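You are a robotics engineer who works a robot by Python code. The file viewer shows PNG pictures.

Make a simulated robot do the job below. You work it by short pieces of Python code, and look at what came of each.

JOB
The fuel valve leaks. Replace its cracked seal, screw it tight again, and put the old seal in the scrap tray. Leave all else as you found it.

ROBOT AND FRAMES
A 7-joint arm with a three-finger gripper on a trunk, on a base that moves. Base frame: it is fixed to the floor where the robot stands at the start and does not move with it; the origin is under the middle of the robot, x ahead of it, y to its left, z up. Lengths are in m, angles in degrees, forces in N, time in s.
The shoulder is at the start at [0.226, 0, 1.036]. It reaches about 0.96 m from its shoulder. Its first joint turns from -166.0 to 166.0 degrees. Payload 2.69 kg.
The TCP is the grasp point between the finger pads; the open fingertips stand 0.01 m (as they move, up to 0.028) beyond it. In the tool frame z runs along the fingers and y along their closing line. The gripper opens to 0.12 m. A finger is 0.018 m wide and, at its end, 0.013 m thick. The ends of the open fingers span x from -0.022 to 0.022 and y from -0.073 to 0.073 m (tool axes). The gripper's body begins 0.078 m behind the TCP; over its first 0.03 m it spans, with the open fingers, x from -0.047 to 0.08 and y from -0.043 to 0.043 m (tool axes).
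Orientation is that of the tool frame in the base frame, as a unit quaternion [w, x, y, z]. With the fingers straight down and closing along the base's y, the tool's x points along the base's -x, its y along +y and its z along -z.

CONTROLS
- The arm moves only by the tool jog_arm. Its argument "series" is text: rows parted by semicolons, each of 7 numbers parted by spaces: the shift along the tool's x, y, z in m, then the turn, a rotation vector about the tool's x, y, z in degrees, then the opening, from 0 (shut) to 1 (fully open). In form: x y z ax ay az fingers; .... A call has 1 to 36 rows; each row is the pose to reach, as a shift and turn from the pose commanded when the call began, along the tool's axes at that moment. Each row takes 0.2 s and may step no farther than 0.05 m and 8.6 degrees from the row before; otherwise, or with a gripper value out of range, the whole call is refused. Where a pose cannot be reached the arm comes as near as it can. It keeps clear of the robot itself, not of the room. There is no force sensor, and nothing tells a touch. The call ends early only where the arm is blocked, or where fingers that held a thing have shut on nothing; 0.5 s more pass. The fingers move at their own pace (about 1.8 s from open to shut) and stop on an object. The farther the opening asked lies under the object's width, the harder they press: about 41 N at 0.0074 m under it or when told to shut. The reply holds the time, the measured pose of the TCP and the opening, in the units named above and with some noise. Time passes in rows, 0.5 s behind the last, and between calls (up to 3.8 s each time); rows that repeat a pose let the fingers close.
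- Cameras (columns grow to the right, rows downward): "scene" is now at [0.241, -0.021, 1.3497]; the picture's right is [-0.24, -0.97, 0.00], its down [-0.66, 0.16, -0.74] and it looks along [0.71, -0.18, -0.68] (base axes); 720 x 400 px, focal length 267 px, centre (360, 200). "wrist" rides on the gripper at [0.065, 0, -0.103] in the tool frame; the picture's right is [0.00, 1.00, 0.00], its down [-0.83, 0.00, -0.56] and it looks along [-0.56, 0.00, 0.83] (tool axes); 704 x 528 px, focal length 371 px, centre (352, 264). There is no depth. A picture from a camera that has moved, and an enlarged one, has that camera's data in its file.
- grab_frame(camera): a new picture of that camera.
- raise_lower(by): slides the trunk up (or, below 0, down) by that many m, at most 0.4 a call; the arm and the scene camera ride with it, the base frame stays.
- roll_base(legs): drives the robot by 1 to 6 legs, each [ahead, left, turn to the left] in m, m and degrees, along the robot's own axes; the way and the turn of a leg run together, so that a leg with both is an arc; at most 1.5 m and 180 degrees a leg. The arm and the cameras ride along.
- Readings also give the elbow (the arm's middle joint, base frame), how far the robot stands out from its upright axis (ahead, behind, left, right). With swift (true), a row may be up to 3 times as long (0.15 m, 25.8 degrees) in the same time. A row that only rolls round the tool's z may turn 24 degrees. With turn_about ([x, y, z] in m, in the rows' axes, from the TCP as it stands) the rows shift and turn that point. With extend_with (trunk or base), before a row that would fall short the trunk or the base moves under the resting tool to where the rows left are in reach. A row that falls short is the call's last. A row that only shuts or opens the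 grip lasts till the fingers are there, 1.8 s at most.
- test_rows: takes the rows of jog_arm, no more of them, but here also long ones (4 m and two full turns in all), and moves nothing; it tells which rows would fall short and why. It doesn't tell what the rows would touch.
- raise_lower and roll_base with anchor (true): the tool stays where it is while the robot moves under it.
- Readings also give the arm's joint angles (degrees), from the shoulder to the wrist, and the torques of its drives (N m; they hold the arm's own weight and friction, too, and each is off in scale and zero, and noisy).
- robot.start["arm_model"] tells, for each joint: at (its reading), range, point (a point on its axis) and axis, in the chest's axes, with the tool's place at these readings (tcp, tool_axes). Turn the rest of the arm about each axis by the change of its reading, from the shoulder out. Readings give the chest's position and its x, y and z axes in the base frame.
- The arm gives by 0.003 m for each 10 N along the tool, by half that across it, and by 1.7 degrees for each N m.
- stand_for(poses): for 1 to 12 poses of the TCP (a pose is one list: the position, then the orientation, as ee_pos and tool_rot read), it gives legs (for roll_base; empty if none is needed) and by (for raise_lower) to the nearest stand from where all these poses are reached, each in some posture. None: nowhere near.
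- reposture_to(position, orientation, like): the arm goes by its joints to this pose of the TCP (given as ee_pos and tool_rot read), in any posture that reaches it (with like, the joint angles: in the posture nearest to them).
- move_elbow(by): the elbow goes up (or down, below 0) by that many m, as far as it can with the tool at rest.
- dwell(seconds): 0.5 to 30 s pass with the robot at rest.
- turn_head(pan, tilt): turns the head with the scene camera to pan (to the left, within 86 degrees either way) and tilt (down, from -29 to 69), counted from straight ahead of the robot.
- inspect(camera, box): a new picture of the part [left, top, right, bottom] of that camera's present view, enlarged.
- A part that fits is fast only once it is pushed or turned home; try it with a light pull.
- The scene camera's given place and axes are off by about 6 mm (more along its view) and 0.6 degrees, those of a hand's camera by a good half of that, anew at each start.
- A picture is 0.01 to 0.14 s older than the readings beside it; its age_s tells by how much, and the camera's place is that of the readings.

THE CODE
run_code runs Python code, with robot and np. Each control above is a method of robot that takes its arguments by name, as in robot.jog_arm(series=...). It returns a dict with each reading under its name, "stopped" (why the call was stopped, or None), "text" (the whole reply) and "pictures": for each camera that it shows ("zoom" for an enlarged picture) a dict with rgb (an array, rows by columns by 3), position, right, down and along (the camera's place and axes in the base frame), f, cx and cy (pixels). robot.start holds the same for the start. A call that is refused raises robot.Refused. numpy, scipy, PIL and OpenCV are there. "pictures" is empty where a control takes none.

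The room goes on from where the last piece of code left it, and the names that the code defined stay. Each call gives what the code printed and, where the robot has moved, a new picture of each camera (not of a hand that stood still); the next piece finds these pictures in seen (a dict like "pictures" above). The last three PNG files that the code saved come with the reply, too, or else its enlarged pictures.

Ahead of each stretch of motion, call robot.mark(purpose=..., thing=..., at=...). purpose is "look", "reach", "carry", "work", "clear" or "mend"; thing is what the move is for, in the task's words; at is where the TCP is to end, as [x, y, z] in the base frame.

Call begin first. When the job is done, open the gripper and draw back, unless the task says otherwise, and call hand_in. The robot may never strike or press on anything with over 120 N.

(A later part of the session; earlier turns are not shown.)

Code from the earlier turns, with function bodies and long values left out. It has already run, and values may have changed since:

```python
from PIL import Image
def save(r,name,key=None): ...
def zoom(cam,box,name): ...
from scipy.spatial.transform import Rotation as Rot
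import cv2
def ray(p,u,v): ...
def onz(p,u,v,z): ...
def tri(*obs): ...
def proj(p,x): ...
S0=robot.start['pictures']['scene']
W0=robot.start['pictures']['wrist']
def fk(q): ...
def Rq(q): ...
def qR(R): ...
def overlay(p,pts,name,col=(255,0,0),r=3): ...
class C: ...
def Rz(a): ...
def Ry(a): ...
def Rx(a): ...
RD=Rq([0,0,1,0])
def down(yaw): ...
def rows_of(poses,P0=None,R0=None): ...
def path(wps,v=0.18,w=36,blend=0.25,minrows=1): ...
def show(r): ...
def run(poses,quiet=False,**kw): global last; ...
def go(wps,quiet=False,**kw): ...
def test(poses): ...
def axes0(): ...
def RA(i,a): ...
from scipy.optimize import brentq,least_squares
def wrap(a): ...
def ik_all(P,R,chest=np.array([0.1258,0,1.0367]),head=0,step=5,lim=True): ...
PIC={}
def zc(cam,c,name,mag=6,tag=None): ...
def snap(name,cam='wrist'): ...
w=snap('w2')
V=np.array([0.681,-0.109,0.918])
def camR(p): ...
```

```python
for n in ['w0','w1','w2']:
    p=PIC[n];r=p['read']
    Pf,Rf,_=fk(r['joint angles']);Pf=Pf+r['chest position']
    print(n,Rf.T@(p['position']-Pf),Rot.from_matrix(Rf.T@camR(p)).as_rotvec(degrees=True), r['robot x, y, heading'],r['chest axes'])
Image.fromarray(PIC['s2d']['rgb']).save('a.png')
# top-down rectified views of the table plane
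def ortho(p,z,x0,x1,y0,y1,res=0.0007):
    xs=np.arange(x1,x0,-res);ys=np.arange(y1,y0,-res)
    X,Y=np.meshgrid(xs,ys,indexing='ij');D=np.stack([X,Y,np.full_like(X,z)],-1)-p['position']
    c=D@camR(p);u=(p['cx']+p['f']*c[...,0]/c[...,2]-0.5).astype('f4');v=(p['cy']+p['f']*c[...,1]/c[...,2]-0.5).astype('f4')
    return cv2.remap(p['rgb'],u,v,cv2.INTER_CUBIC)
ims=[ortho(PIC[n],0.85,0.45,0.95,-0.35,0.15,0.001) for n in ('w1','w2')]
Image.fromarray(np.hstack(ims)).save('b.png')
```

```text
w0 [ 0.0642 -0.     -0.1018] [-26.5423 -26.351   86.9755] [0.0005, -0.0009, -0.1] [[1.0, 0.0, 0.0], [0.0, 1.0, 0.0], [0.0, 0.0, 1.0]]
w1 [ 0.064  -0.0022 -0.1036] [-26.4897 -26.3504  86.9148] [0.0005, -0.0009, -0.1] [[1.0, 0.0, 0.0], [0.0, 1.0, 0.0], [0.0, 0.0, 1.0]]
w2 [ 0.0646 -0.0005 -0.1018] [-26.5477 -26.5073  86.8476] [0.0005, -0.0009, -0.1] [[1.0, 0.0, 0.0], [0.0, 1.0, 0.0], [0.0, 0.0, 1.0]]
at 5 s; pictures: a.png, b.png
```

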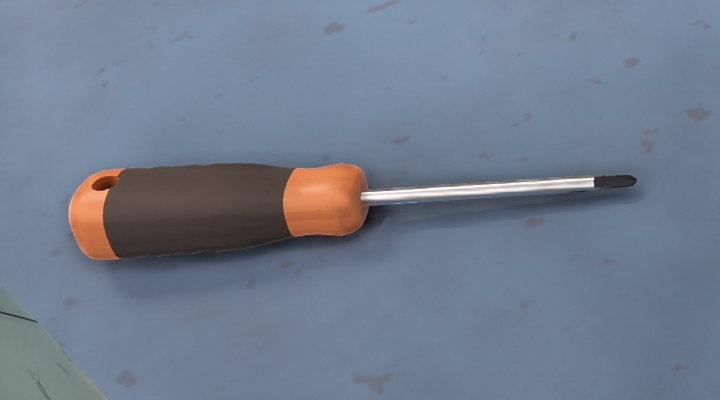

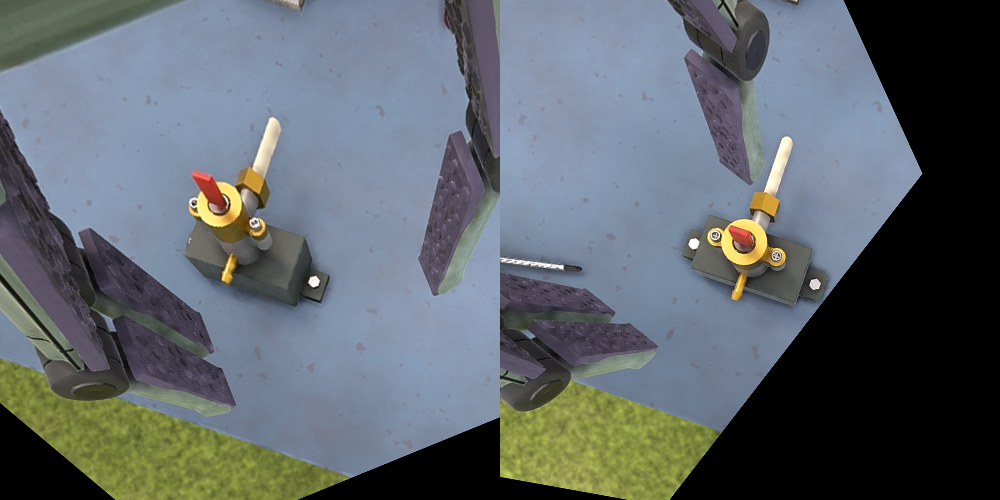

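```python
ZM=0.85;RES=0.0004;X0,X1,Y0,Y1=0.38,1.10,-0.72,0.48
def tmask(rgb):
    a=cv2.GaussianBlur(rgb,(0,0),1).astype('f4');r,g,b=a[...,0],a[...,1],a[...,2]
    m=((b>g*1.06)&(g>r*1.04)&(b>70)).astype('u1')
    return m
def feat(rgb,m):
    a=np.log(rgb.astype('f4')+8);f=a[...,2]*1.0+a[...,1]*0.3-a[...,0]*0.6
    mf=m.astype('f4');lo=cv2.GaussianBlur(f*mf,(0,0),12)/(cv2.GaussianBlur(mf,(0,0),12)+1e-4)
    return cv2.GaussianBlur((f-lo)*mf,(0,0),1.3)
def cleanmask(rgb):
    m=tmask(rgb);n,l,st,_=cv2.connectedComponentsWithStats(1-m)
    small=st[:,4]<500;m=np.where(small[l],1,m).astype('u1')
    m=cv2.morphologyEx(m,cv2.MORPH_OPEN,np.ones((9,9),'u1'))
    return cv2.erode(m,np.ones((15,15),'u1'))
SREF=dict(PIC['s2'])
acc=None
def addtiles(cs,rep=2):
    global acc,cnt
    for c in cs:
        ps=[robot.inspect(camera='scene',box=[c[0]-60,c[1]-100/3,c[0]+60,c[1]+100/3])['pictures']['zoom'] for i in range(rep)]
        p=dict(ps[0]);p['rgb']=np.mean([q['rgb'] for q in ps],0).astype('f4')
        for k in('position','right','down','along'):p[k]=SREF[k]
        o=ortho(p,ZM,X0,X1,Y0,Y1,RES).clip(0,255);m=cleanmask(o);f=feat(o,m)
        if acc is None: acc=np.zeros_like(f);cnt=np.zeros_like(f)
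        acc+=f*m;cnt+=m
import time;t=time.time()
addtiles([(x,y) for x in range(190,600,95) for y in (165,210,255)]+[(x,285) for x in range(285,600,95)])
MAPF=acc/np.maximum(cnt,1);MAPM=(cnt>0).astype('u1');print(time.time()-t,MAPF.shape)
Image.fromarray((128+MAPF*1200).clip(0,255).astype('u1')*MAPM).resize((1500,900)).save('a.png')
```

```text
46.17506384849548 (1801, 3000)
at 5 s; pictures: a.png
```

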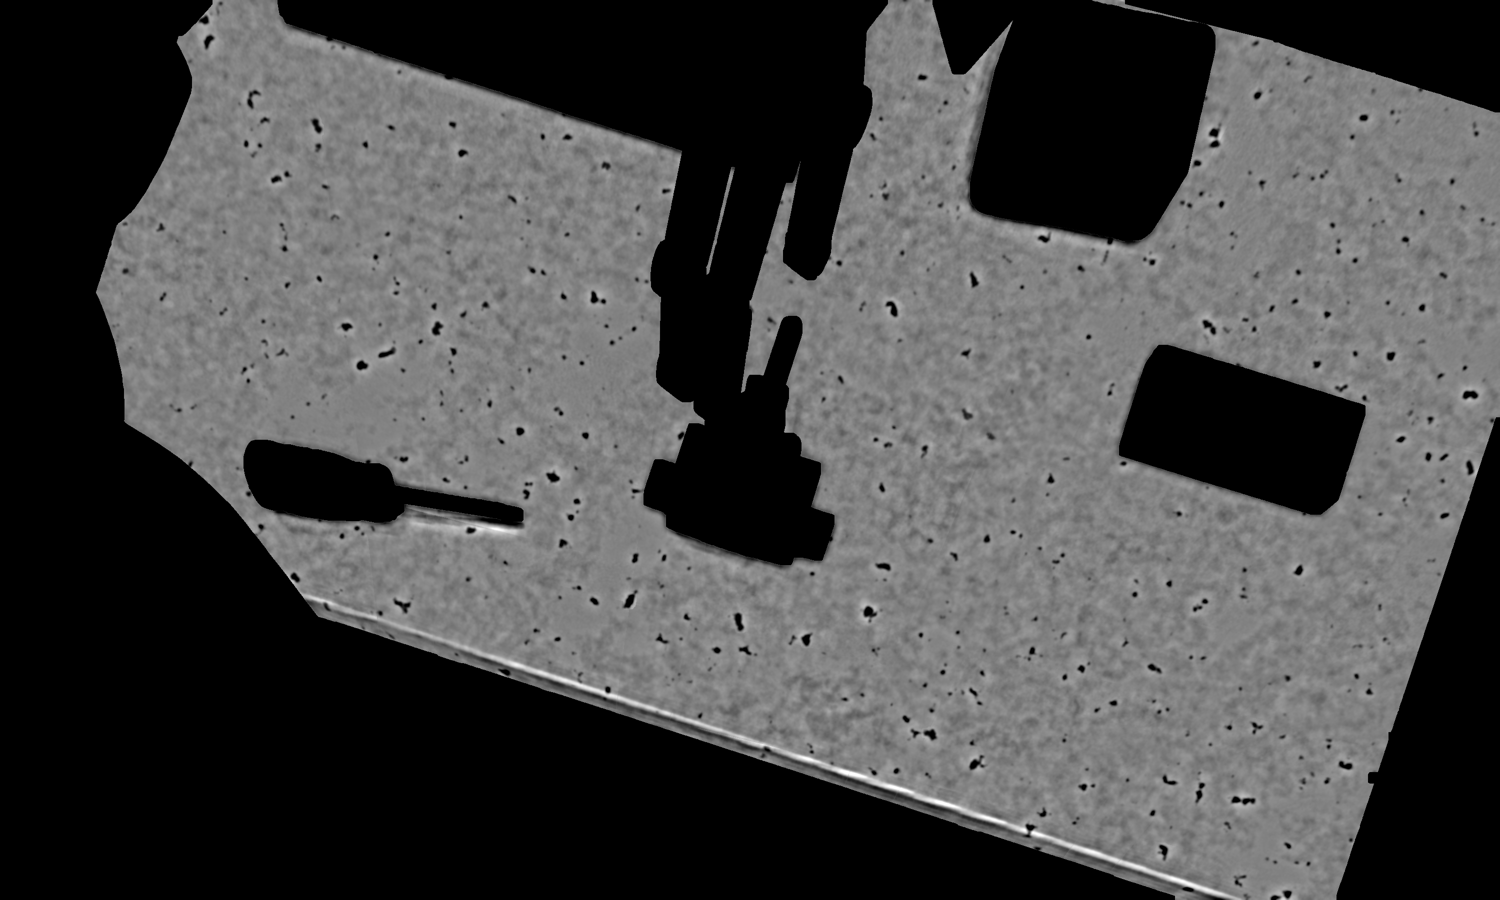

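```python
def landmarks():
    global LM
    g=cv2.GaussianBlur(MAPF,(0,0),2);mn=cv2.erode(g,np.ones((25,25),'u1'));ok=cv2.erode(MAPM,np.ones((41,41),'u1'),borderValue=0)
    LM=np.argwhere((g==mn)&(g<-0.05)&(ok>0));print(len(LM),'landmarks')
landmarks()
class K: pass
K.s=np.zeros(6);K.w=np.zeros(6);K.zt=0.85;K.tilt=np.zeros(2)
def setcam(p,P,R):
    q=dict(p);q['position']=P;q['right'],q['down'],q['along']=R.T;return q
def scam(p=None,s=None):
    s=K.s if s is None else s
    return setcam(SREF if p is None else p,SREF['position']+s[:3],Rot.from_rotvec(s[3:]).as_matrix()@Rot.from_matrix(camR(SREF)).as_matrix())
def map2w(ij,s=None,zt=None):
    s=K.s if s is None else s;zt=K.zt if zt is None else zt
    ij=np.array(ij,float);X=np.stack([X1-ij[...,0]*RES,Y1-ij[...,1]*RES,np.full(ij.shape[:-1],ZM)],-1)
    d=(X-SREF['position'])@Rot.from_rotvec(s[3:]).as_matrix().T;o=SREF['position']+s[:3]
    return o+d*((zt-o[2])/d[...,2])[...,None]
def projn(p,X):
    c=(np.array(X)-p['position'])@camR(p);return np.stack([p['cx']+p['f']*c[...,0]/c[...,2],p['cy']+p['f']*c[...,1]/c[...,2]],-1)
def match(p,S=40,H=18):
    out=[];h,w=p['rgb'].shape[:2];g=np.stack(np.meshgrid(np.arange(-S-H,S+H+1),np.arange(-S-H,S+H+1),indexing='ij'),-1)
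    for l in LM:
        X=map2w(l);dz=(X-p['position'])@p['along']
        if dz<0.03 or np.linalg.norm(X-p['position'])>0.55: continue
        u=projn(p,X)
        if not(5<u[0]<w-5 and 5<u[1]<h-5): continue
        uv=(projn(p,map2w(l+g))-0.5).astype('f4');o=cv2.remap(p['rgb'],uv[...,0],uv[...,1],cv2.INTER_CUBIC);m=cleanmask(o)
        if m.mean()<0.3: continue
        f=feat(o,m);T=MAPF[l[0]-H:l[0]+H+1,l[1]-H:l[1]+H+1].astype('f4')
        c=cv2.matchTemplate(f,T,cv2.TM_CCOEFF_NORMED);c*=cv2.blur(m.astype('f4'),(2*H+1,2*H+1))[H:-H,H:-H]>0.9
        i,j=np.unravel_index(c.argmax(),c.shape)
        if c[i,j]<0.8 or min(i,j)==0 or max(i,j)==2*S: continue
        di=0.5*(c[i-1,j]-c[i+1,j])/(c[i-1,j]-2*c[i,j]+c[i+1,j]);dj=0.5*(c[i,j-1]-c[i,j+1])/(c[i,j-1]-2*c[i,j]+c[i,j+1])
        out.append([*l,*projn(p,map2w(l+np.array([i+di-S,j+dj-S])))])
    return np.array(out)
def pnp(p,M,prior=(0.003,0.6)):
    X=map2w(M[:,:2]);R0=Rot.from_matrix(camR(p)).as_matrix();sc=371.3/p['f']
    cam=lambda x:setcam(p,p['position']+x[:3],Rot.from_rotvec(x[3:]).as_matrix()@R0)
    f=lambda x:np.r_[((projn(cam(x),X)-M[:,2:])*sc/0.25).ravel(),x[:3]/prior[0],x[3:]/np.radians(prior[1])]
    x=least_squares(f,np.zeros(6),loss='soft_l1',x_scale=0.001).x
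    x=least_squares(f,x,loss='cauchy',f_scale=2,x_scale=0.001).x
    e=np.linalg.norm(projn(cam(x),X)-M[:,2:],axis=1)*sc
    return cam(x),e,x
def snap2(name):
    im=np.zeros((1056,1408,3),'u1')
    for i in (0,1):
        for j in (0,1):
            q=robot.inspect(camera='wrist',box=[352*j,264*i,352*(j+1),264*(i+1)])['pictures']['zoom'];im[528*i:528*(i+1),704*j:704*(j+1)]=q['rgb']
            if i==j==0:p=dict(q)
    p.update(rgb=im,cmdP=C.P.copy(),cmdR=C.R.copy(),cam='wrist',read=last);PIC[name]=p;return p
t=time.time();p=snap2('w2m');print(time.time()-t,p['f'],p['cx'],p['cy'])
for n in ['w0','w1','w2','w2m']:
    M=match(PIC[n]);c,e,x=pnp(PIC[n],M);PIC[n]['M']=M[e<1.5];print(n,len(M),(e<1.5).sum(),np.median(e),x[:3]*1000,np.degrees(x[3:]))
```

```text
268 landmarks
3.2385175228118896 742.5 704.0 528.0
w0 50 48 0.11289211480706993 [ 0.6915 -9.7085  6.6093] [-0.1973 -0.4741  0.4037]
w1 68 67 0.28279997409107543 [ 2.2694 -6.6175  3.6868] [ 0.0303 -0.5213  0.5651]
w2 73 72 0.2163080461560891 [ 4.1488 -8.0598  4.4957] [ 0.3222 -0.0711  0.6327]
w2m 75 75 0.23406163468279984 [ 4.0991 -8.0303  4.4606] [ 0.3166 -0.077   0.6282]
at 5 s; pictures: 081_zoom.png, 082_zoom.png, 083_zoom.png
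```

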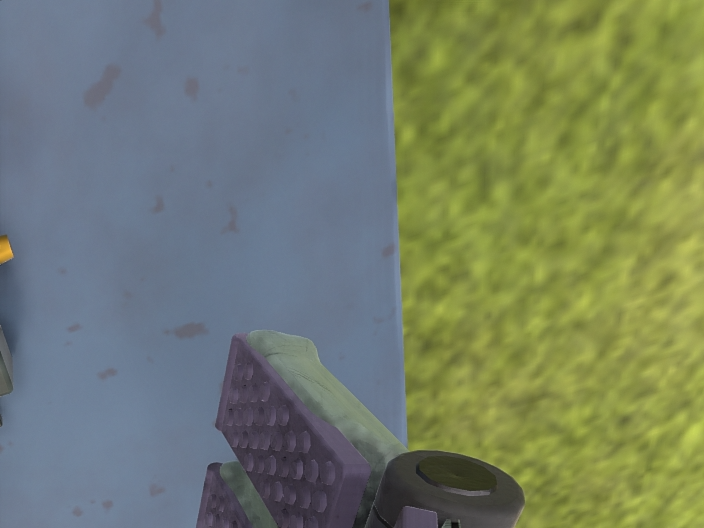

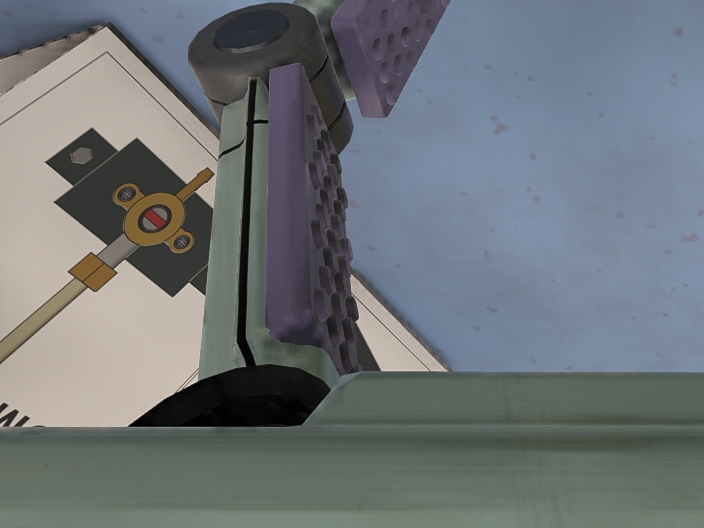

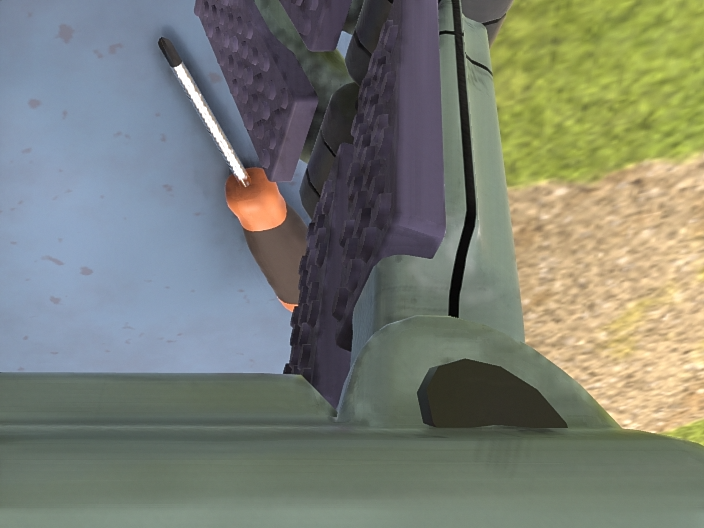

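```python
MP0=np.array([0.065,0,-0.103]);a=np.radians(33.9);MR0=np.array([[0,1,0],[-np.cos(a),0,-np.sin(a)],[-np.sin(a),0,np.cos(a)]]).T
print(Rot.from_matrix(MR0).as_rotvec(degrees=True))
def mount(w=None):
    w=K.w if w is None else w
    return MP0+w[:3],Rot.from_rotvec(w[3:]).as_matrix()@MR0
def toolmeas(p):
    r=p['read'];R1=Rq(r['tool_rot']);R2=Rot.from_matrix(camR(p)).as_matrix()@MR0.T
    R=Rot.from_matrix([R1,R2]).mean().as_matrix()
    return (np.array(r['ee_pos'])+p['position']-R2@MP0)/2,R
def toolof(c,w=None):
    mp,mr=mount(w);R=camR(c)@mr.T;return c['position']-R@mp,R
def camof(p,P,R,w=None):
    mp,mr=mount(w);return setcam(p,P+R@mp,R@mr)
from scipy.sparse import lil_matrix
def BA(names,extra=None,verbose=True):
    TM=[toolmeas(PIC[n]) for n in names]
    def f(x):
        s,w,zt=x[:6],x[6:12],x[12]+0.85
        res=[s[:3]/0.006,s[3:]/np.radians(0.5),w[:3]/0.003,w[3:]/np.radians(0.35)]
        for i,n in enumerate(names):
            d=x[13+6*i:19+6*i];p=PIC[n];P=TM[i][0]+d[:3];R=Rot.from_rotvec(d[3:]).as_matrix()@TM[i][1]
            c=camof(p,P,R,w);M=p['M']
            res+=[d[:3]/0.0005,d[3:]/np.radians(0.09),((projn(c,map2w(M[:,:2],s,zt))-M[:,2:])*371.3/p['f']/0.15).ravel()]
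        if extra: res.append(extra(x))
        return np.concatenate(res)
    x0=np.r_[K.s,K.w,K.zt-0.85,np.zeros(6*len(names))]
    r=least_squares(f,x0,x_scale=0.001,max_nfev=8);r=least_squares(f,r.x,x_scale=0.001,loss='soft_l1',f_scale=2,max_nfev=12);x=r.x
    sd=np.sqrt(np.diag(np.linalg.inv(r.jac.T@r.jac)))
    K.s,K.w,K.zt=x[:6],x[6:12],x[12]+0.85
    print('scene',x[:3]*1000,np.degrees(x[3:6]),'sd',sd[:3]*1000);print('wrist',x[6:9]*1000,np.degrees(x[9:12]),'sd',sd[6:9]*1000,np.degrees(sd[9:12]));print('zt',K.zt,sd[12]*1000)
    for i,n in enumerate(names):
        d=x[13+6*i:19+6*i];p=PIC[n];c=camof(p,TM[i][0]+d[:3],Rot.from_rotvec(d[3:]).as_matrix()@TM[i][1]);POSE[p['read']['t']]=(c['position'],camR(c))
        e=np.linalg.norm(projn(c,map2w(p['M'][:,:2]))-p['M'][:,2:],axis=1)
        P,R=toolof(c)
        if verbose:print(n,len(e),'px %.2f'%np.median(e),'vs read',np.round(d[:3]*1000,1),np.round(np.degrees(d[3:]),2),'vs cmd',np.round((P-p['cmdP'])*1000,1),np.round(Rot.from_matrix(R@p['cmdR'].T).as_rotvec(degrees=True),2))
POSE={}
def cal(n):
    p=PIC[n]
    if p['cam']=='scene': return scam(p)
    t=p['read']['t']
    return setcam(p,*POSE[t]) if t in POSE else camof(p,*toolmeas(p))
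def T3(*obs): return tri(*[(cal(n),u,v) for n,u,v in obs])
VIEWS=['w0','w1','w2'];BA(VIEWS)
print(T3(('w1r',343.5,277),('w2r',347,262.5),('s1w',495,206)))
print(T3(('w1l',343,275),('w2l',352.5,260.5),('s1w',198,191)))
print(T3(('s2d',637,181),('w2d',239,64)))
print(T3(('s2d',363,198),('w2d',386,317)))
print(T3(('s2d',70,212),('w1',682,410)))
Image.fromarray(PIC['w2']['rgb'][::8,::8]).save('a.png')
```

```text
[-26.5543 -26.5543  87.1271]
scene [-2.2282  4.6612 -2.6314] [ 0.4054  0.0443 -0.375 ] sd [1.0639 1.1101 2.827 ]
wrist [ 3.1875  0.1268 -0.5932] [-0.038  -0.5526 -0.1758] sd [1.8192 2.0581 2.7236] [0.0549 0.0572 0.2012]
zt 0.8488680370131796 3.031611088421488
w0 48 px 0.10 vs read [ 0.  -0.2  0.1] [-0.01  0.01 -0.01] vs cmd [ 0.3 -0.  -0.6] [0.04 0.01 0.13]
w1 67 px 0.11 vs read [-0.1  0.4 -0.3] [-0.04 -0.02  0.02] vs cmd [ 1.   1.2 -0.8] [0.09 0.13 0.07]
w2 72 px 0.07 vs read [ 0.1 -0.3  0.2] [ 0.07  0.02 -0.  ] vs cmd [-0.2  0.4 -0.8] [-0.21  0.13  0.08]
(array([ 0.6756, -0.1284,  0.9131]), [7.558093984518467e-05, 2.8943902525378214e-05, 4.952445455804153e-05])
(array([ 0.6916, -0.0809,  0.9133]), [0.00017260489877331974, 6.976169006510393e-05, 0.00011143170726371817])
(array([0.6797, 0.0679, 0.854 ]), [7.035291064451339e-05, 7.035291064445141e-05])
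(array([0.6919, 0.1699, 0.8605]), [2.486506806801009e-05, 2.4865068067968278e-05])
(array([0.6942, 0.2672, 0.8789]), [0.0006687217192855205, 0.0006687217192854511])
at 5 s; pictures: a.png
```

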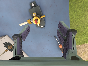

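```python
s=cal('s2d');tip=np.array([0.6797,0.0679,0.854]);hf=np.array([0.6919,0.1699,0.8605]);ax=(hf-tip)/np.linalg.norm(hf-tip)
def strip(p,o,ax,l0,l1,hw,res=0.0002):
    n=np.cross(ax,o+ax*(l0+l1)/2-p['position']);n/=np.linalg.norm(n)
    L,W=np.meshgrid(np.arange(l0,l1,res),np.arange(-hw,hw,res));uv=(projn(p,o+L[...,None]*ax+W[...,None]*n)-.5).astype('f4')
    return cv2.remap(p['rgb'],uv[...,0],uv[...,1],cv2.INTER_CUBIC)
im=strip(s,tip,ax,-0.01,0.23,0.025)
for x in range(0,im.shape[1],50): im[::4,x]=255;cv2.putText(im,str(x//5-10),(x+2,12),0,0.4,(255,255,0),1)
for y in range(0,250,25): im[y,::4]=255
Image.fromarray(im).save('a.png')
S=cal('s0');print('edge',[onz(S,*u,K.zt) for u in [(94,268),(625,303)]])
w=cal('w2');print([onz(w,*u,K.zt) for u in [(546.5,2),(555,220)]]);w=cal('w1');print([onz(w,*u,K.zt) for u in [(399,0),(704,347)]])
b=cal('s2b');print('board',[onz(b,*u,K.zt+h) for u,h in [((210,251),0),((561,264),0),((215,234),.012),((568,245),.012),((402.5,192.7),.012),((488.3,195.6),.012),((281,170),.027)]])
b=cal('s2t');print('tray',[onz(b,*u,K.zt+h) for u,h in [((243,263),0),((490,260),0),((246,211),.035),((503,206),.035),((226,115),.035),((464,110),.035)]])
zc('wrist',(205,255),'f1',3.5);zc('wrist',(500,255),'f2',2.5);
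```

```text
edge [array([0.6978, 0.466 , 0.8489]), array([ 0.3501, -0.5675,  0.8489])]
[array([ 0.5172, -0.0698,  0.8489]), array([0.5675, 0.0775, 0.8489])]
[array([ 0.4718, -0.1985,  0.8489]), array([0.624 , 0.2498, 0.8489])]
board [array([ 0.7301, -0.4097,  0.8489]), array([ 0.6802, -0.5632,  0.8489]), array([ 0.7286, -0.4084,  0.8609]), array([ 0.6803, -0.5617,  0.8609]), array([ 0.7335, -0.5103,  0.8609]), array([ 0.7212, -0.5485,  0.8609]), array([ 0.7479, -0.4496,  0.8759])]
tray [array([ 0.9323, -0.2929,  0.8489]), array([ 0.9004, -0.4249,  0.8489]), array([ 0.9297, -0.291 ,  0.8839]), array([ 0.8992, -0.4252,  0.8839]), array([ 1.0303, -0.3137,  0.8839]), array([ 1.0002, -0.4492,  0.8839])]
at 5 s; pictures: a.png, f1.png, f2.png
```

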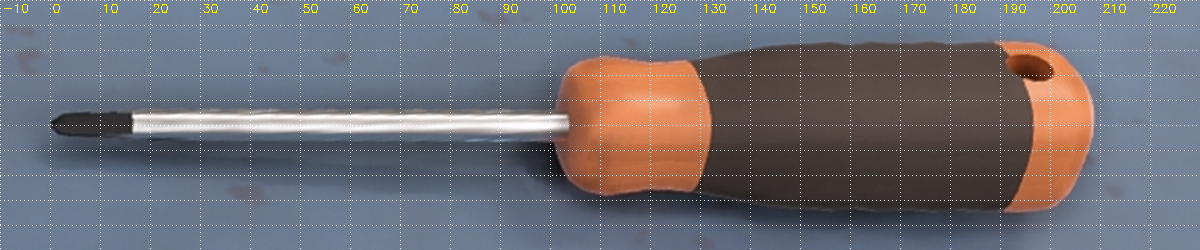

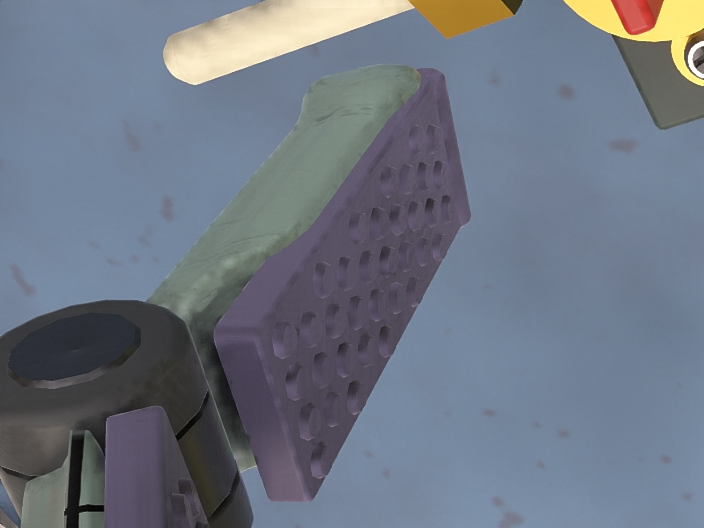

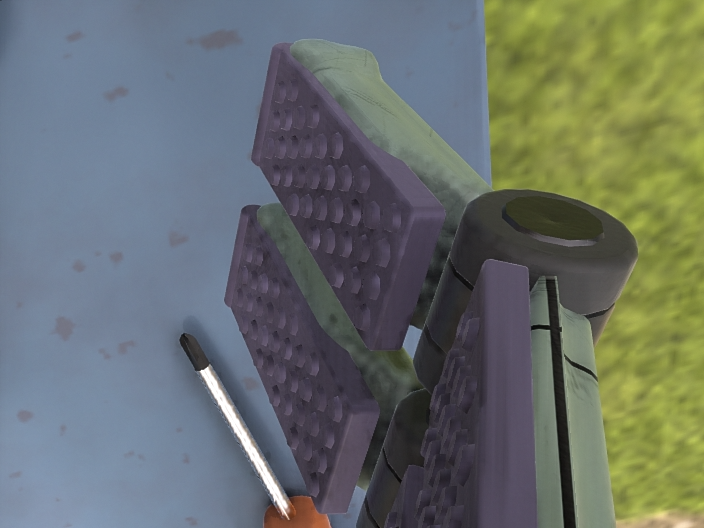

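```python
def tcam(n): return setcam(PIC[n],*mount())
def ony(n,u,v,y):
    o,d=ray(tcam(n),u,v);return o+d*(y-o[1])/d[1]
for u in [(443,72),(470,220),(314,499),(256,335)]: print('thumb',ony('f1',*u,-0.042)*1000)
for u in [(272,45),(251,163),(368,350),(414,215),(243,208),(224,303),(323,512),(351,405)]: print('two',ony('f2',*u,0.042)*1000)
for u in [(167,215),(181,259),(108,355),(82,314)]: print('thumb open',ony('w0',*u,-0.06)*1000)
for u in [(533,182),(519,228),(513,250),(501,287),(561,388)]: print('two open',ony('w0',*u,0.06)*1000)
zc('scene',(343,170),'s2f',4.5);zc('scene',(350,120),'s2h',2.5);
```

```text
thumb [ 12.9556 -42.      16.2893]
thumb [ -3.9307 -42.      15.6474]
thumb [ -1.2078 -42.     -30.2071]
thumb [ 14.8272 -42.     -30.8202]
two [21.5134 42.     25.9017]
two [ 2.8853 42.     25.5014]
two [  6.0406  42.     -24.9544]
two [ 23.3416  42.     -25.8708]
two [-4.9906 42.     25.328 ]
two [-24.0693  42.      26.0368]
two [-18.3316  42.     -25.9009]
two [ -1.904   42.     -24.8869]
thumb open [ 12.6441 -60.       5.3993]
thumb open [ -4.7614 -60.       5.6288]
thumb open [ -2.5515 -60.     -40.5235]
thumb open [ 11.8455 -60.     -41.4518]
two open [21.4269 60.     12.5651]
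two open [ 4.     60.     12.9053]
two open [-5.0805 60.     12.587 ]
two open [-23.1085  60.      13.468 ]
two open [-20.6228  60.     -36.3751]
at 5 s; pictures: s2f.png, s2h.png
```

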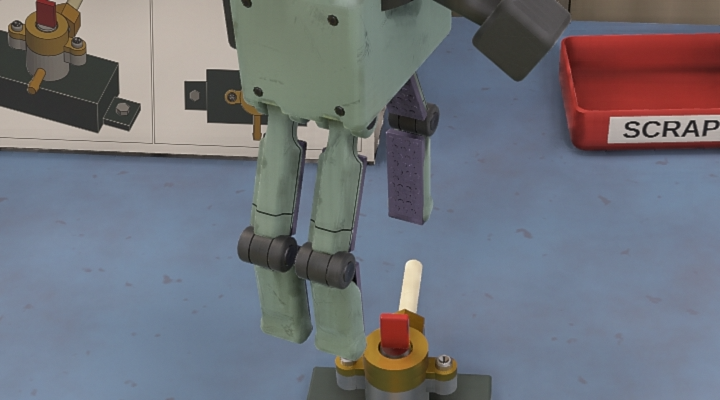

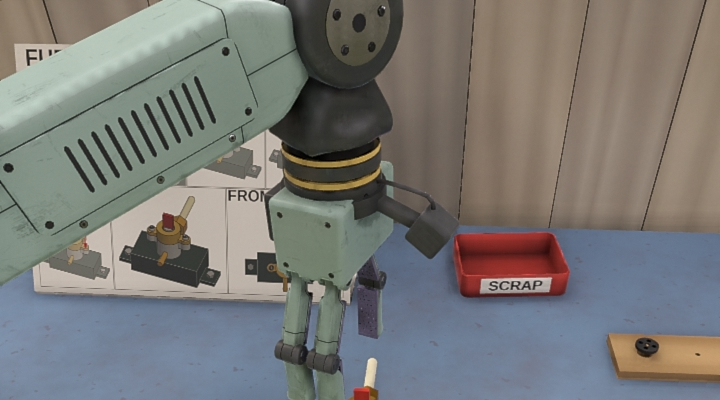

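```python
def Rdrv(psi,th):
    # tool z points along heading psi, th degrees below level; camera side up
    return Rz(psi+180)@Ry(90-th)@RD
print(Rdrv(-50,0).round(2),Rdrv(-96.8,90).round(2))
G0=tip+ax*0.166;print(G0)
E=np.array([0.617,0.228,0.866]);dv=np.array([np.cos(np.radians(-50)),np.sin(np.radians(-50)),0])
seq=[([G0[0],G0[1],0.96],Rdrv(-96.8,90)),([G0[0],G0[1],0.882],Rdrv(-96.8,90)),([E[0],E[1],0.882],Rdrv(-50,90)),(E-dv*0.02,Rdrv(-50,3)),(E-dv*0.02+[0,0,0.07],Rdrv(-50,10)),([0.69,-0.04,1.14],Rdrv(-80,90)),([0.6916,-0.081,1.10],Rdrv(-80,90)),([0.6756,-0.128,1.14],Rdrv(-80,90)),([0.7335,-0.51,1.08],Rdrv(-100,90)),([0.7212,-0.5485,1.08],Rdrv(-100,90))]
test(seq)
for P,R in seq[3:]:
    print(P)
    for q,e in ik_all(P,R,step=10):
        if q[5]>0 and q[1]>0 and q[2]>0: print('   ',np.round(q),np.round(e,3))
robot.mark(purpose='reach',thing='screwdriver',at=[G0[0],G0[1],0.882])
r=go([([0.692,0.17,1.0],down(80),0.55),([G0[0],G0[1],0.945],down(83.2),0.5)])
def loc(name,add=True):
    p=snap(name);c=camof(p,*toolmeas(p));M=match(c,S=20)
    if len(M)<5: print('few matches',len(M));return c
    c,e,x=pnp(c,M,prior=(0.001,0.2));p['M']=M[e<0.8];POSE[p['read']['t']]=(c['position'],camR(c))
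    if add and name not in VIEWS: VIEWS.append(name)
    P,R=toolof(c);print(name,len(p['M']),'px %.2f'%np.median(e),'tool',P,'vs cmd',np.round((P-C.P)*1000,2),np.round(Rot.from_matrix(R@C.R.T).as_rotvec(degrees=True),2))
    return c
loc('w3');
```

```text
[[ 0.   -0.77  0.64]
 [-0.   -0.64 -0.77]
 [ 1.    0.   -0.  ]] [[-0.12 -0.99  0.  ]
 [-0.99  0.12  0.  ]
 [ 0.    0.   -1.  ]]
[0.6994 0.2324 0.8645]
would fall short: row 9, 10 (row 9: the arm is stretched; short by 0.072 m and 3.0 degrees; no clear posture reaches the last pose from here; it does with the base 0.0 m ahead and -0.2 to the left; it does with the tool turned by [-25.0, -17.0, 0.0] degrees about the base axes; with extend_with the robot looks for a place from which the rows are in reach)
[0.6041 0.2433 0.866 ]
    [-109.   35.   63.  102.   61.   86.   64.] [0.185 0.217 0.75 ]
    [-114.   42.   73.  102.   54.   80.   68.] [0.158 0.241 0.776]
    [-116.   50.   81.  102.   47.   74.   74.] [0.136 0.265 0.808]
    [-117.   57.   88.  102.   38.   68.   80.] [0.12  0.287 0.844]
    [-117.   65.   94.  102.   29.   64.   87.] [0.111 0.307 0.883]
    [-116.   73.  100.  102.   19.   61.   95.] [0.109 0.323 0.925]
    [-114.   80.  106.  102.    9.   59.  104.] [0.113 0.337 0.968]
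    [-111.   88.  112.  102.   -2.   58.  113.] [0.125 0.346 1.01 ]
    [-108.   95.  118.  102.  -13.   59.  122.] [0.143 0.352 1.051]
    [-104.  102.  125.  102.  -24.   62.  130.] [0.167 0.353 1.089]
    [-99. 108. 133. 102. -33.  66. 138.] [0.197 0.35  1.123]
    [-93. 113. 141. 102. -42.  71. 144.] [0.231 0.343 1.152]
    [-67.  21.   6. 102.  79. 108.  56.] [0.292 0.145 0.712]
    [-87.  23.  31. 102.  73. 100.  58.] [0.253 0.168 0.718]
    [-101.   28.   50.  102.   67.   93.   61.] [0.217 0.192 0.73 ]
[0.6041 0.2433 0.936 ]
    [-96.  37.  45. 107.  67.  92.  49.] [0.224 0.24  0.766]
    [-104.   44.   57.  107.   61.   85.   53.] [0.19  0.262 0.789]
    [-109.   51.   66.  107.   55.   78.   57.] [0.16  0.282 0.82 ]
    [-113.   58.   74.  107.   47.   72.   62.] [0.136 0.3   0.856]
    [-115.   66.   81.  107.   39.   66.   69.] [0.119 0.316 0.896]
    [-116.   74.   87.  107.   30.   62.   76.] [0.107 0.328 0.94 ]
    [-116.   82.   93.  107.   20.   58.   85.] [0.103 0.337 0.986]
    [-115.   90.   99.  107.    9.   56.   94.] [0.107 0.342 1.033]
    [-113.   98.  105.  107.   -3.   56.  104.] [0.117 0.342 1.079]
    [-110.  106.  112.  107.  -14.   57.  113.] [0.134 0.339 1.122]
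    [-107.  113.  119.  107.  -24.   60.  122.] [0.157 0.332 1.162]
    [-102.  120.  127.  107.  -34.   64.  130.] [0.186 0.322 1.198]
    [-71.  30.  11. 107.  78. 107.  44.] [0.302 0.194 0.741]
    [-85.  32.  30. 107.  73. 100.  47.] [0.262 0.217 0.749]
[0.69, -0.04, 1.14]
    [-47. 121.  69.  86.  58. 110.  30.] [0.456 0.197 1.235]
[0.6916, -0.081, 1.1]
    [-39. 111.  65.  90.  67. 113.  20.] [0.501 0.185 1.181]
    [-42. 118.  71.  90.  61. 107.  23.] [0.48  0.186 1.215]
[0.6756, -0.128, 1.14]
    [-35. 120.  69.  85.  59. 111.  18.] [0.493 0.148 1.23 ]
[0.7335, -0.51, 1.08]
[0.7212, -0.5485, 1.08]
t 7.6 stopped None pos [0.6993 0.2332 0.945 ] err mm [-0.1  0.8  0. ] rot err [-0.09 -0.08  0.07] grip 0.06
  q [-73.8, 100.7, 79.1, 93.0, 78.5, 100.1, 75.5] tau [-0.29, 19.91, -9.57, -1.53, -0.19, -0.14, -0.03] elbow [0.3579, 0.3283, 1.1134] chest [0.1253, -0.0002, 1.0374]
w3 12 px 0.10 tool [0.6993 0.2326 0.9451] vs cmd [-0.08  0.24  0.11] [-0.04  0.06  0.12]
at 8 s; pictures: scene, wrist
```

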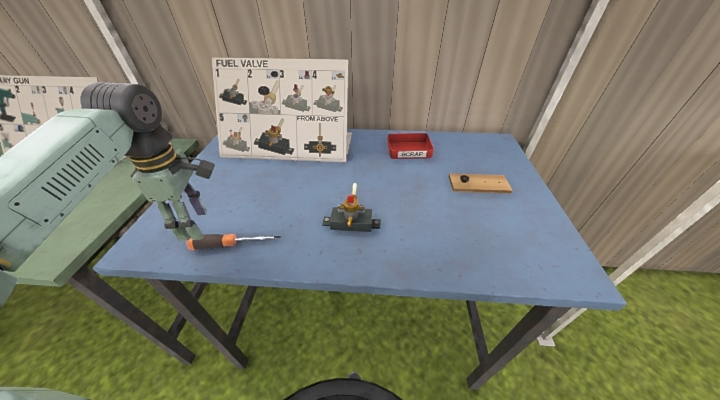

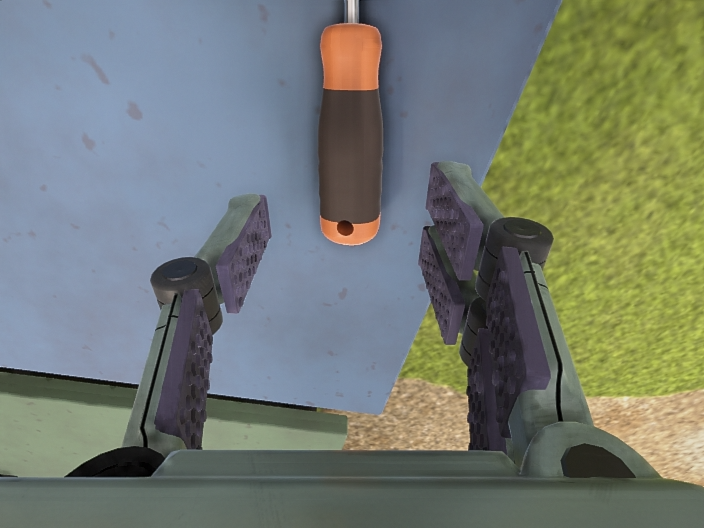

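```python
print(seen['scene']['position'],seen['scene']['along'])
snap('s3','scene')
old=(acc.copy(),cnt.copy());acc=None
addtiles([(330,180),(380,180),(300,200),(350,240),(170,262),(420,200)],rep=2)
new=acc/np.maximum(cnt,1);both=((cnt>0)&(MAPM>0)).astype('f4')
print('shift px',cv2.phaseCorrelate((MAPF*both).astype('f4'),(new*both).astype('f4')))
sh=[]
for l in LM:
    if both[l[0]-22:l[0]+23,l[1]-22:l[1]+23].size and both[l[0]-22:l[0]+23,l[1]-22:l[1]+23].min()>0:
        c=cv2.matchTemplate(new[l[0]-22:l[0]+23,l[1]-22:l[1]+23].astype('f4'),MAPF[l[0]-18:l[0]+19,l[1]-18:l[1]+19].astype('f4'),cv2.TM_CCOEFF_NORMED);i,j=np.unravel_index(c.argmax(),c.shape)
        if 0<i<8 and 0<j<8: sh.append([i-4+0.5*(c[i-1,j]-c[i+1,j])/(c[i-1,j]-2*c[i,j]+c[i+1,j]),j-4+0.5*(c[i,j-1]-c[i,j+1])/(c[i,j-1]-2*c[i,j]+c[i,j+1])])
sh=np.array(sh);print(len(sh),np.median(sh,0),sh.std(0))
Mx=np.float32([[1,0,-np.median(sh[:,1])],[0,1,-np.median(sh[:,0])]])
acc=old[0]+cv2.warpAffine(acc,Mx,acc.shape[::-1]);cnt=old[1]+cv2.warpAffine(cnt,Mx,acc.shape[::-1])
MAPF=acc/np.maximum(cnt,1);MAPM=(cnt>0.9).astype('u1');landmarks()
w=loc('w3')
print([onz(w,*u,K.zt-0.003) for u in [(562,0),(484,180),(383,413)]])
print(onz(w,350.5,245.5,0.867),onz(w,351.5,22,0.8605))
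zc('scene',(464.5,179),'s3n',12);zc('scene',(250,270),'s3e',6);zc('wrist',(520,90),'w3e',4);
```

```text
[ 0.241  -0.0211  1.3501] [ 0.7147 -0.1765 -0.6768]
shift px ((-0.1948288250046062, 0.8032906863671769), 0.7407585165581597)
87 [ 0.6984 -0.1536] [0.1964 0.2386]
296 landmarks
w3 17 px 0.10 tool [0.6993 0.2326 0.9449] vs cmd [-0.11  0.23 -0.07] [-0.06  0.02  0.14]
[array([0.5978, 0.172 , 0.8459]), array([0.625 , 0.2535, 0.8459]), array([0.6973, 0.4698, 0.8459])]
[0.7045 0.2757 0.867 ] [0.6918 0.1692 0.8605]
at 8 s; pictures: s3n.png, s3e.png, w3e.png
```

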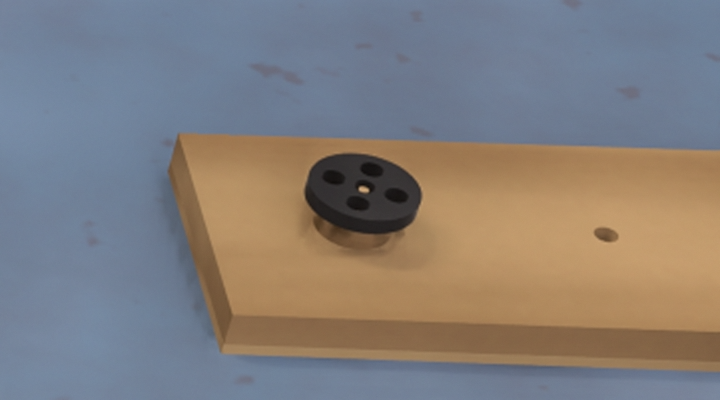

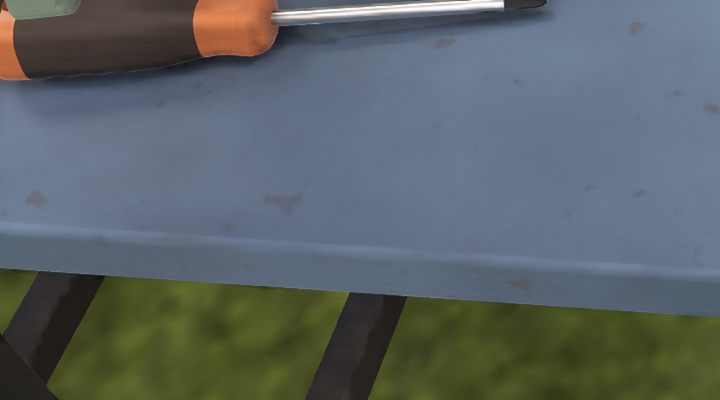

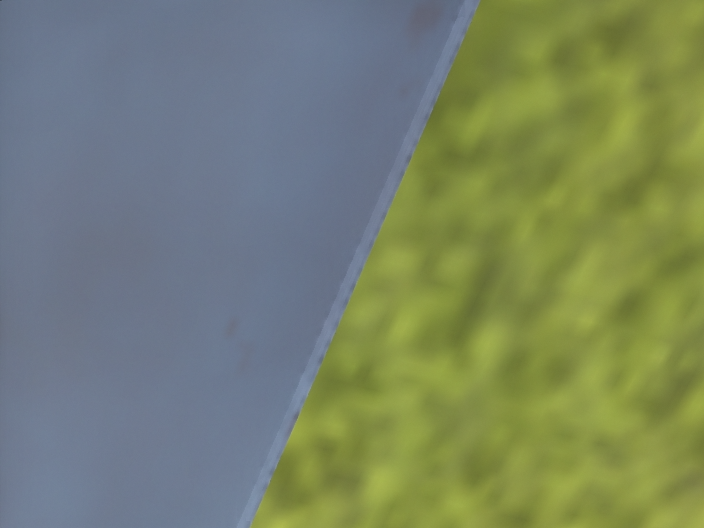

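```python
pri=lambda x:(x[6:9]-np.array([0.0015,0.0018,-0.0003]))/0.0008
BA(VIEWS,extra=pri)
def grip(g,quiet=False): return run([(C.P,C.R,g)],quiet=quiet)
DRV0=dict(tip=T3(('s2d',637,181),('w2d',239,64))[0],hf=T3(('s2d',363,198),('w2d',386,317))[0]);print(DRV0)
a=DRV0['hf']-DRV0['tip'];a/=np.linalg.norm(a);G0=DRV0['tip']+a*0.166;print(G0)
go([([G0[0],G0[1],0.882],None,0.42)],v=0.09)
grip(0)
loc('w4');
```

```text
scene [-2.1539  5.5116 -3.2828] [ 0.4035  0.0424 -0.1862] sd [0.5288 0.5456 0.9212]
wrist [ 1.9017  1.4416 -0.332 ] [-0.0415 -0.555  -0.3444] sd [0.7559 0.7569 0.7676] [0.0483 0.0505 0.1106]
zt 0.8487978689011709 0.9420442578512868
w0 48 px 0.10 vs read [-0.1 -0.4 -0. ] [-0.02  0.01  0.  ] vs cmd [ 0.1 -0.2 -0.7] [0.03 0.02 0.15]
w1 67 px 0.11 vs read [-0.3  0.6 -0.4] [-0.05 -0.01  0.04] vs cmd [ 0.8  1.4 -0.9] [0.08 0.13 0.09]
w2 72 px 0.07 vs read [0.4 0.1 0.1] [0.06 0.02 0.02] vs cmd [ 0.1  0.8 -0.9] [-0.22  0.13  0.1 ]
w3 17 px 0.10 vs read [ 0.1 -0.3  0.3] [ 0.02  0.02 -0.04] vs cmd [ 0.   0.9 -0.1] [-0.06  0.01  0.16]
{'tip': array([0.679 , 0.0701, 0.8539]), 'hf': array([0.6909, 0.1721, 0.8604])}
[0.6982 0.2347 0.8644]
t 9.5 stopped None pos [0.6983 0.2351 0.8815] err mm [ 0.1  0.4 -0.5] rot err [-0.15  0.17  0.07] grip 0.051
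  q [-74.7, 96.2, 83.9, 96.0, 83.1, 95.5, 74.9] tau [-0.38, 20.14, -10.08, -0.73, -0.22, -0.02, -0.09] elbow [0.3545, 0.3355, 1.0804] chest [0.1253, -0.0001, 1.0374]
t 10.4 stopped None pos [0.6983 0.2352 0.8813] err mm [ 0.1  0.5 -0.7] rot err [-0.15  0.17  0.07] grip 0.0336
  q [-74.7, 96.2, 83.9, 96.0, 83.1, 95.5, 74.9] tau [0.08, 20.14, -10.21, -1.21, -0.28, -0.09, -0.06] elbow [0.3545, 0.3355, 1.0804] chest [0.1253, -0.0001, 1.0374]
w4 13 px 0.16 tool [0.699  0.2348 0.8817] vs cmd [ 0.77  0.12 -0.3 ] [-0.11  0.13  0.19]
at 10 s; pictures: scene, wrist
```

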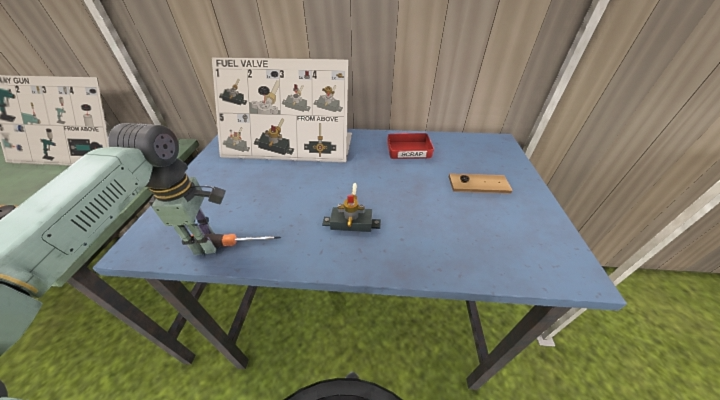

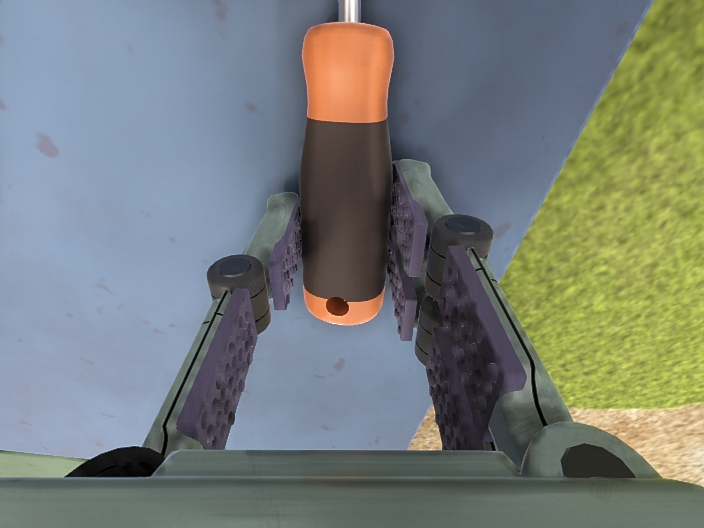

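```python
w=cal('w3');e0,e1=[onz(w,*u,K.zt-0.003) for u in [(562,0),(484,180)]];ed=(e1-e0)/np.linalg.norm(e1-e0);en=np.array([ed[1],-ed[0],0]);print(e0,ed,en)
E=e0+ed*(0.229-e0[1])/ed[1]+en*0.003;E[2]=0.882;print(E)
robot.mark(purpose='carry',thing='screwdriver',at=list(E))
go([(C.P+[-0.004,0,0.018],None,None,0.08),(E+[0.003,0,0.018],Rdrv(-50,90),None),(E,None,None,0.05)])
robot.mark(purpose='reach',thing='screwdriver',at=list(E-dv*0.024+[0,0,-0.016]))
go([(None,None,0.29)],quiet=True);go([(None,None,0.46)])
loc('w5');zc('scene',proj(scam(),E+dv*0.05),'s5',4);
```

```text
[0.5969 0.1738 0.8458] [0.3135 0.9496 0.    ] [ 0.9496 -0.3135  0.    ]
[0.6179 0.2281 0.882 ]
t 13.1 stopped None pos [0.6173 0.2289 0.8807] err mm [-0.6  0.8 -1.3] rot err [-0.31  0.15  0.1 ] grip 0.0336
  q [-87.2, 98.6, 83.7, 112.0, 79.4, 92.6, 24.5] tau [-0.07, 17.08, -9.96, -1.54, -0.22, -0.1, -0.09] elbow [0.2781, 0.3543, 1.0912] chest [0.1253, 0.0, 1.0375]
t 16.8 stopped None pos [0.6174 0.2289 0.8808] err mm [-0.5  0.8 -1.2] rot err [-0.16  0.2  -0.05] grip 0.0556
  q [-87.2, 98.7, 83.7, 112.0, 79.4, 92.6, 24.5] tau [-0.24, 17.36, -9.78, -1.46, -0.25, -0.09, -0.09] elbow [0.2803, 0.3551, 1.0967] chest [0.1253, -0.0001, 1.0374]
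w5 3 px 0.60 tool [0.6177 0.2291 0.8817] vs cmd [-0.25  1.05 -0.27] [-0.21  0.29  0.12]
at 17 s; pictures: scene, wrist, s5.png
```

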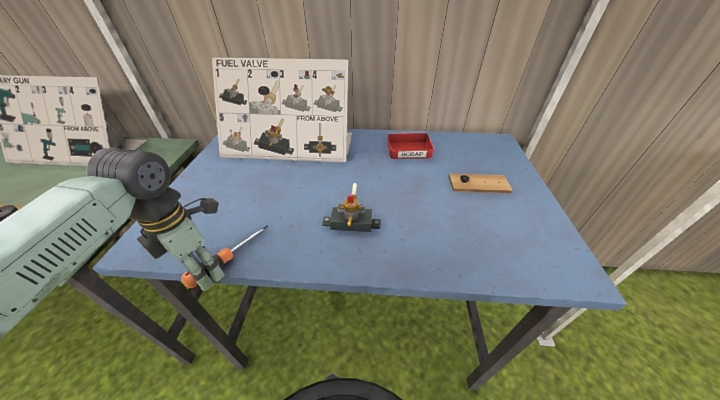

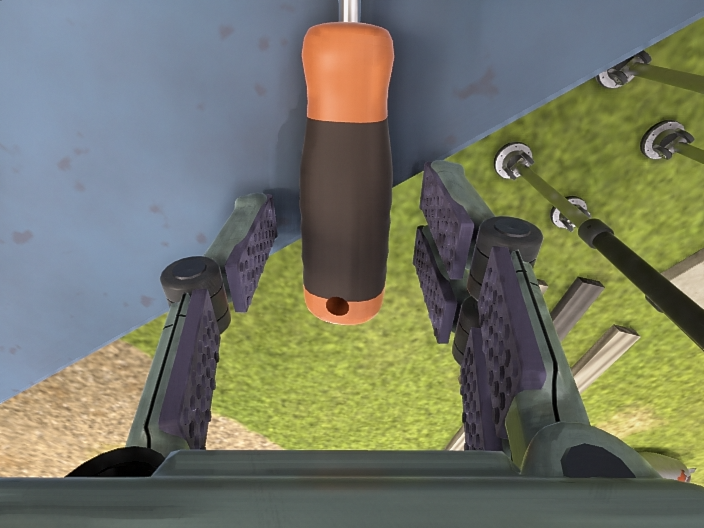

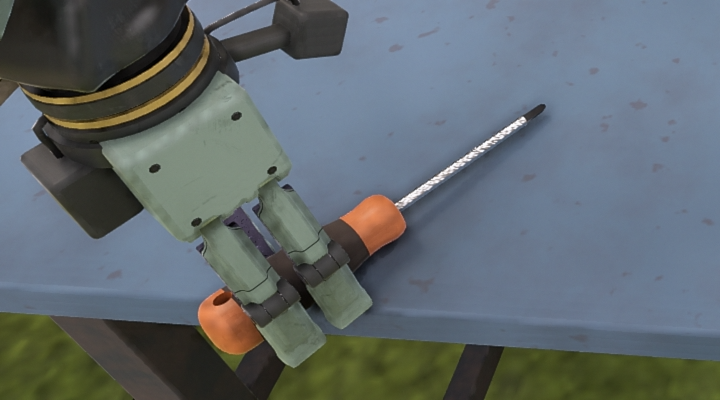

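```python
VIEWS.remove('w5');w=cal('w5')
print([onz(w,*u,0) for u in [(514,163),(570,213),(620,72),(668,142),(575,305)]])
t5=onz(cal('s5'),545,104,0.8539);h5=onz(cal('s5'),398,208,0.8604);print(t5,h5,np.degrees(np.arctan2(*(t5-h5)[[1,0]])))
print(onz(w,343.5,324,0.867),onz(w,349.5,20,0.8604))
```

```text
[array([0.0957, 0.1497, 0.    ]), array([-0.1574,  0.133 ,  0.    ]), array([ 0.0882, -0.1477,  0.    ]), array([-0.1679, -0.1483,  0.    ]), array([-0.4935,  0.3163,  0.    ])]
[0.724  0.1004 0.8539] [0.6581 0.1781 0.8604] -49.726168593016965
[0.5893 0.265  0.867 ] [0.6585 0.1792 0.8604]
at 17 s; pictures: none, as the robot has not moved
```

```python
def swing(E,psi,g=0.46):
    dv=np.array([np.cos(np.radians(psi)),np.sin(np.radians(psi)),0]);o=[]
    for th,s,z in [(75,166,0.860),(55,166,0.864),(30,165.5,0.8648),(3.6,164,0.8648)]:
        R=Rdrv(psi,th);F=E-dv*(s-166)/1000;F[2]=z;o.append((F-R[:,2]*0.027,R,g))
    return o
wp=swing(E,-50);print(wp[-1][0]);test(wp)
go(wp)
w=loc('w6');zc('scene',proj(scam(),E+dv*0.03),'s6',4);zc('wrist',proj(w,t5),'w6t',6);
```

```text
[0.6019 0.2472 0.8665]
every row is in reach
t 20.1 stopped None pos [0.6025 0.2464 0.8659] err mm [ 0.6 -0.8 -0.6] rot err [-0.29 -0.07 -0.23] grip 0.0556
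  q [-114.2, 44.5, 75.0, 101.9, 51.9, 78.5, 69.8] tau [0.31, 14.24, -7.55, 5.84, -1.85, -0.58, -0.06] elbow [0.1504, 0.2501, 0.7848] chest [0.1253, 0.0, 1.0374]
w6 52 px 0.15 tool [0.6015 0.2488 0.8651] vs cmd [-0.39  1.61 -1.4 ] [-0.3  -0.04 -0.11]
at 20 s; pictures: scene, wrist, s6.png, w6t.png
```

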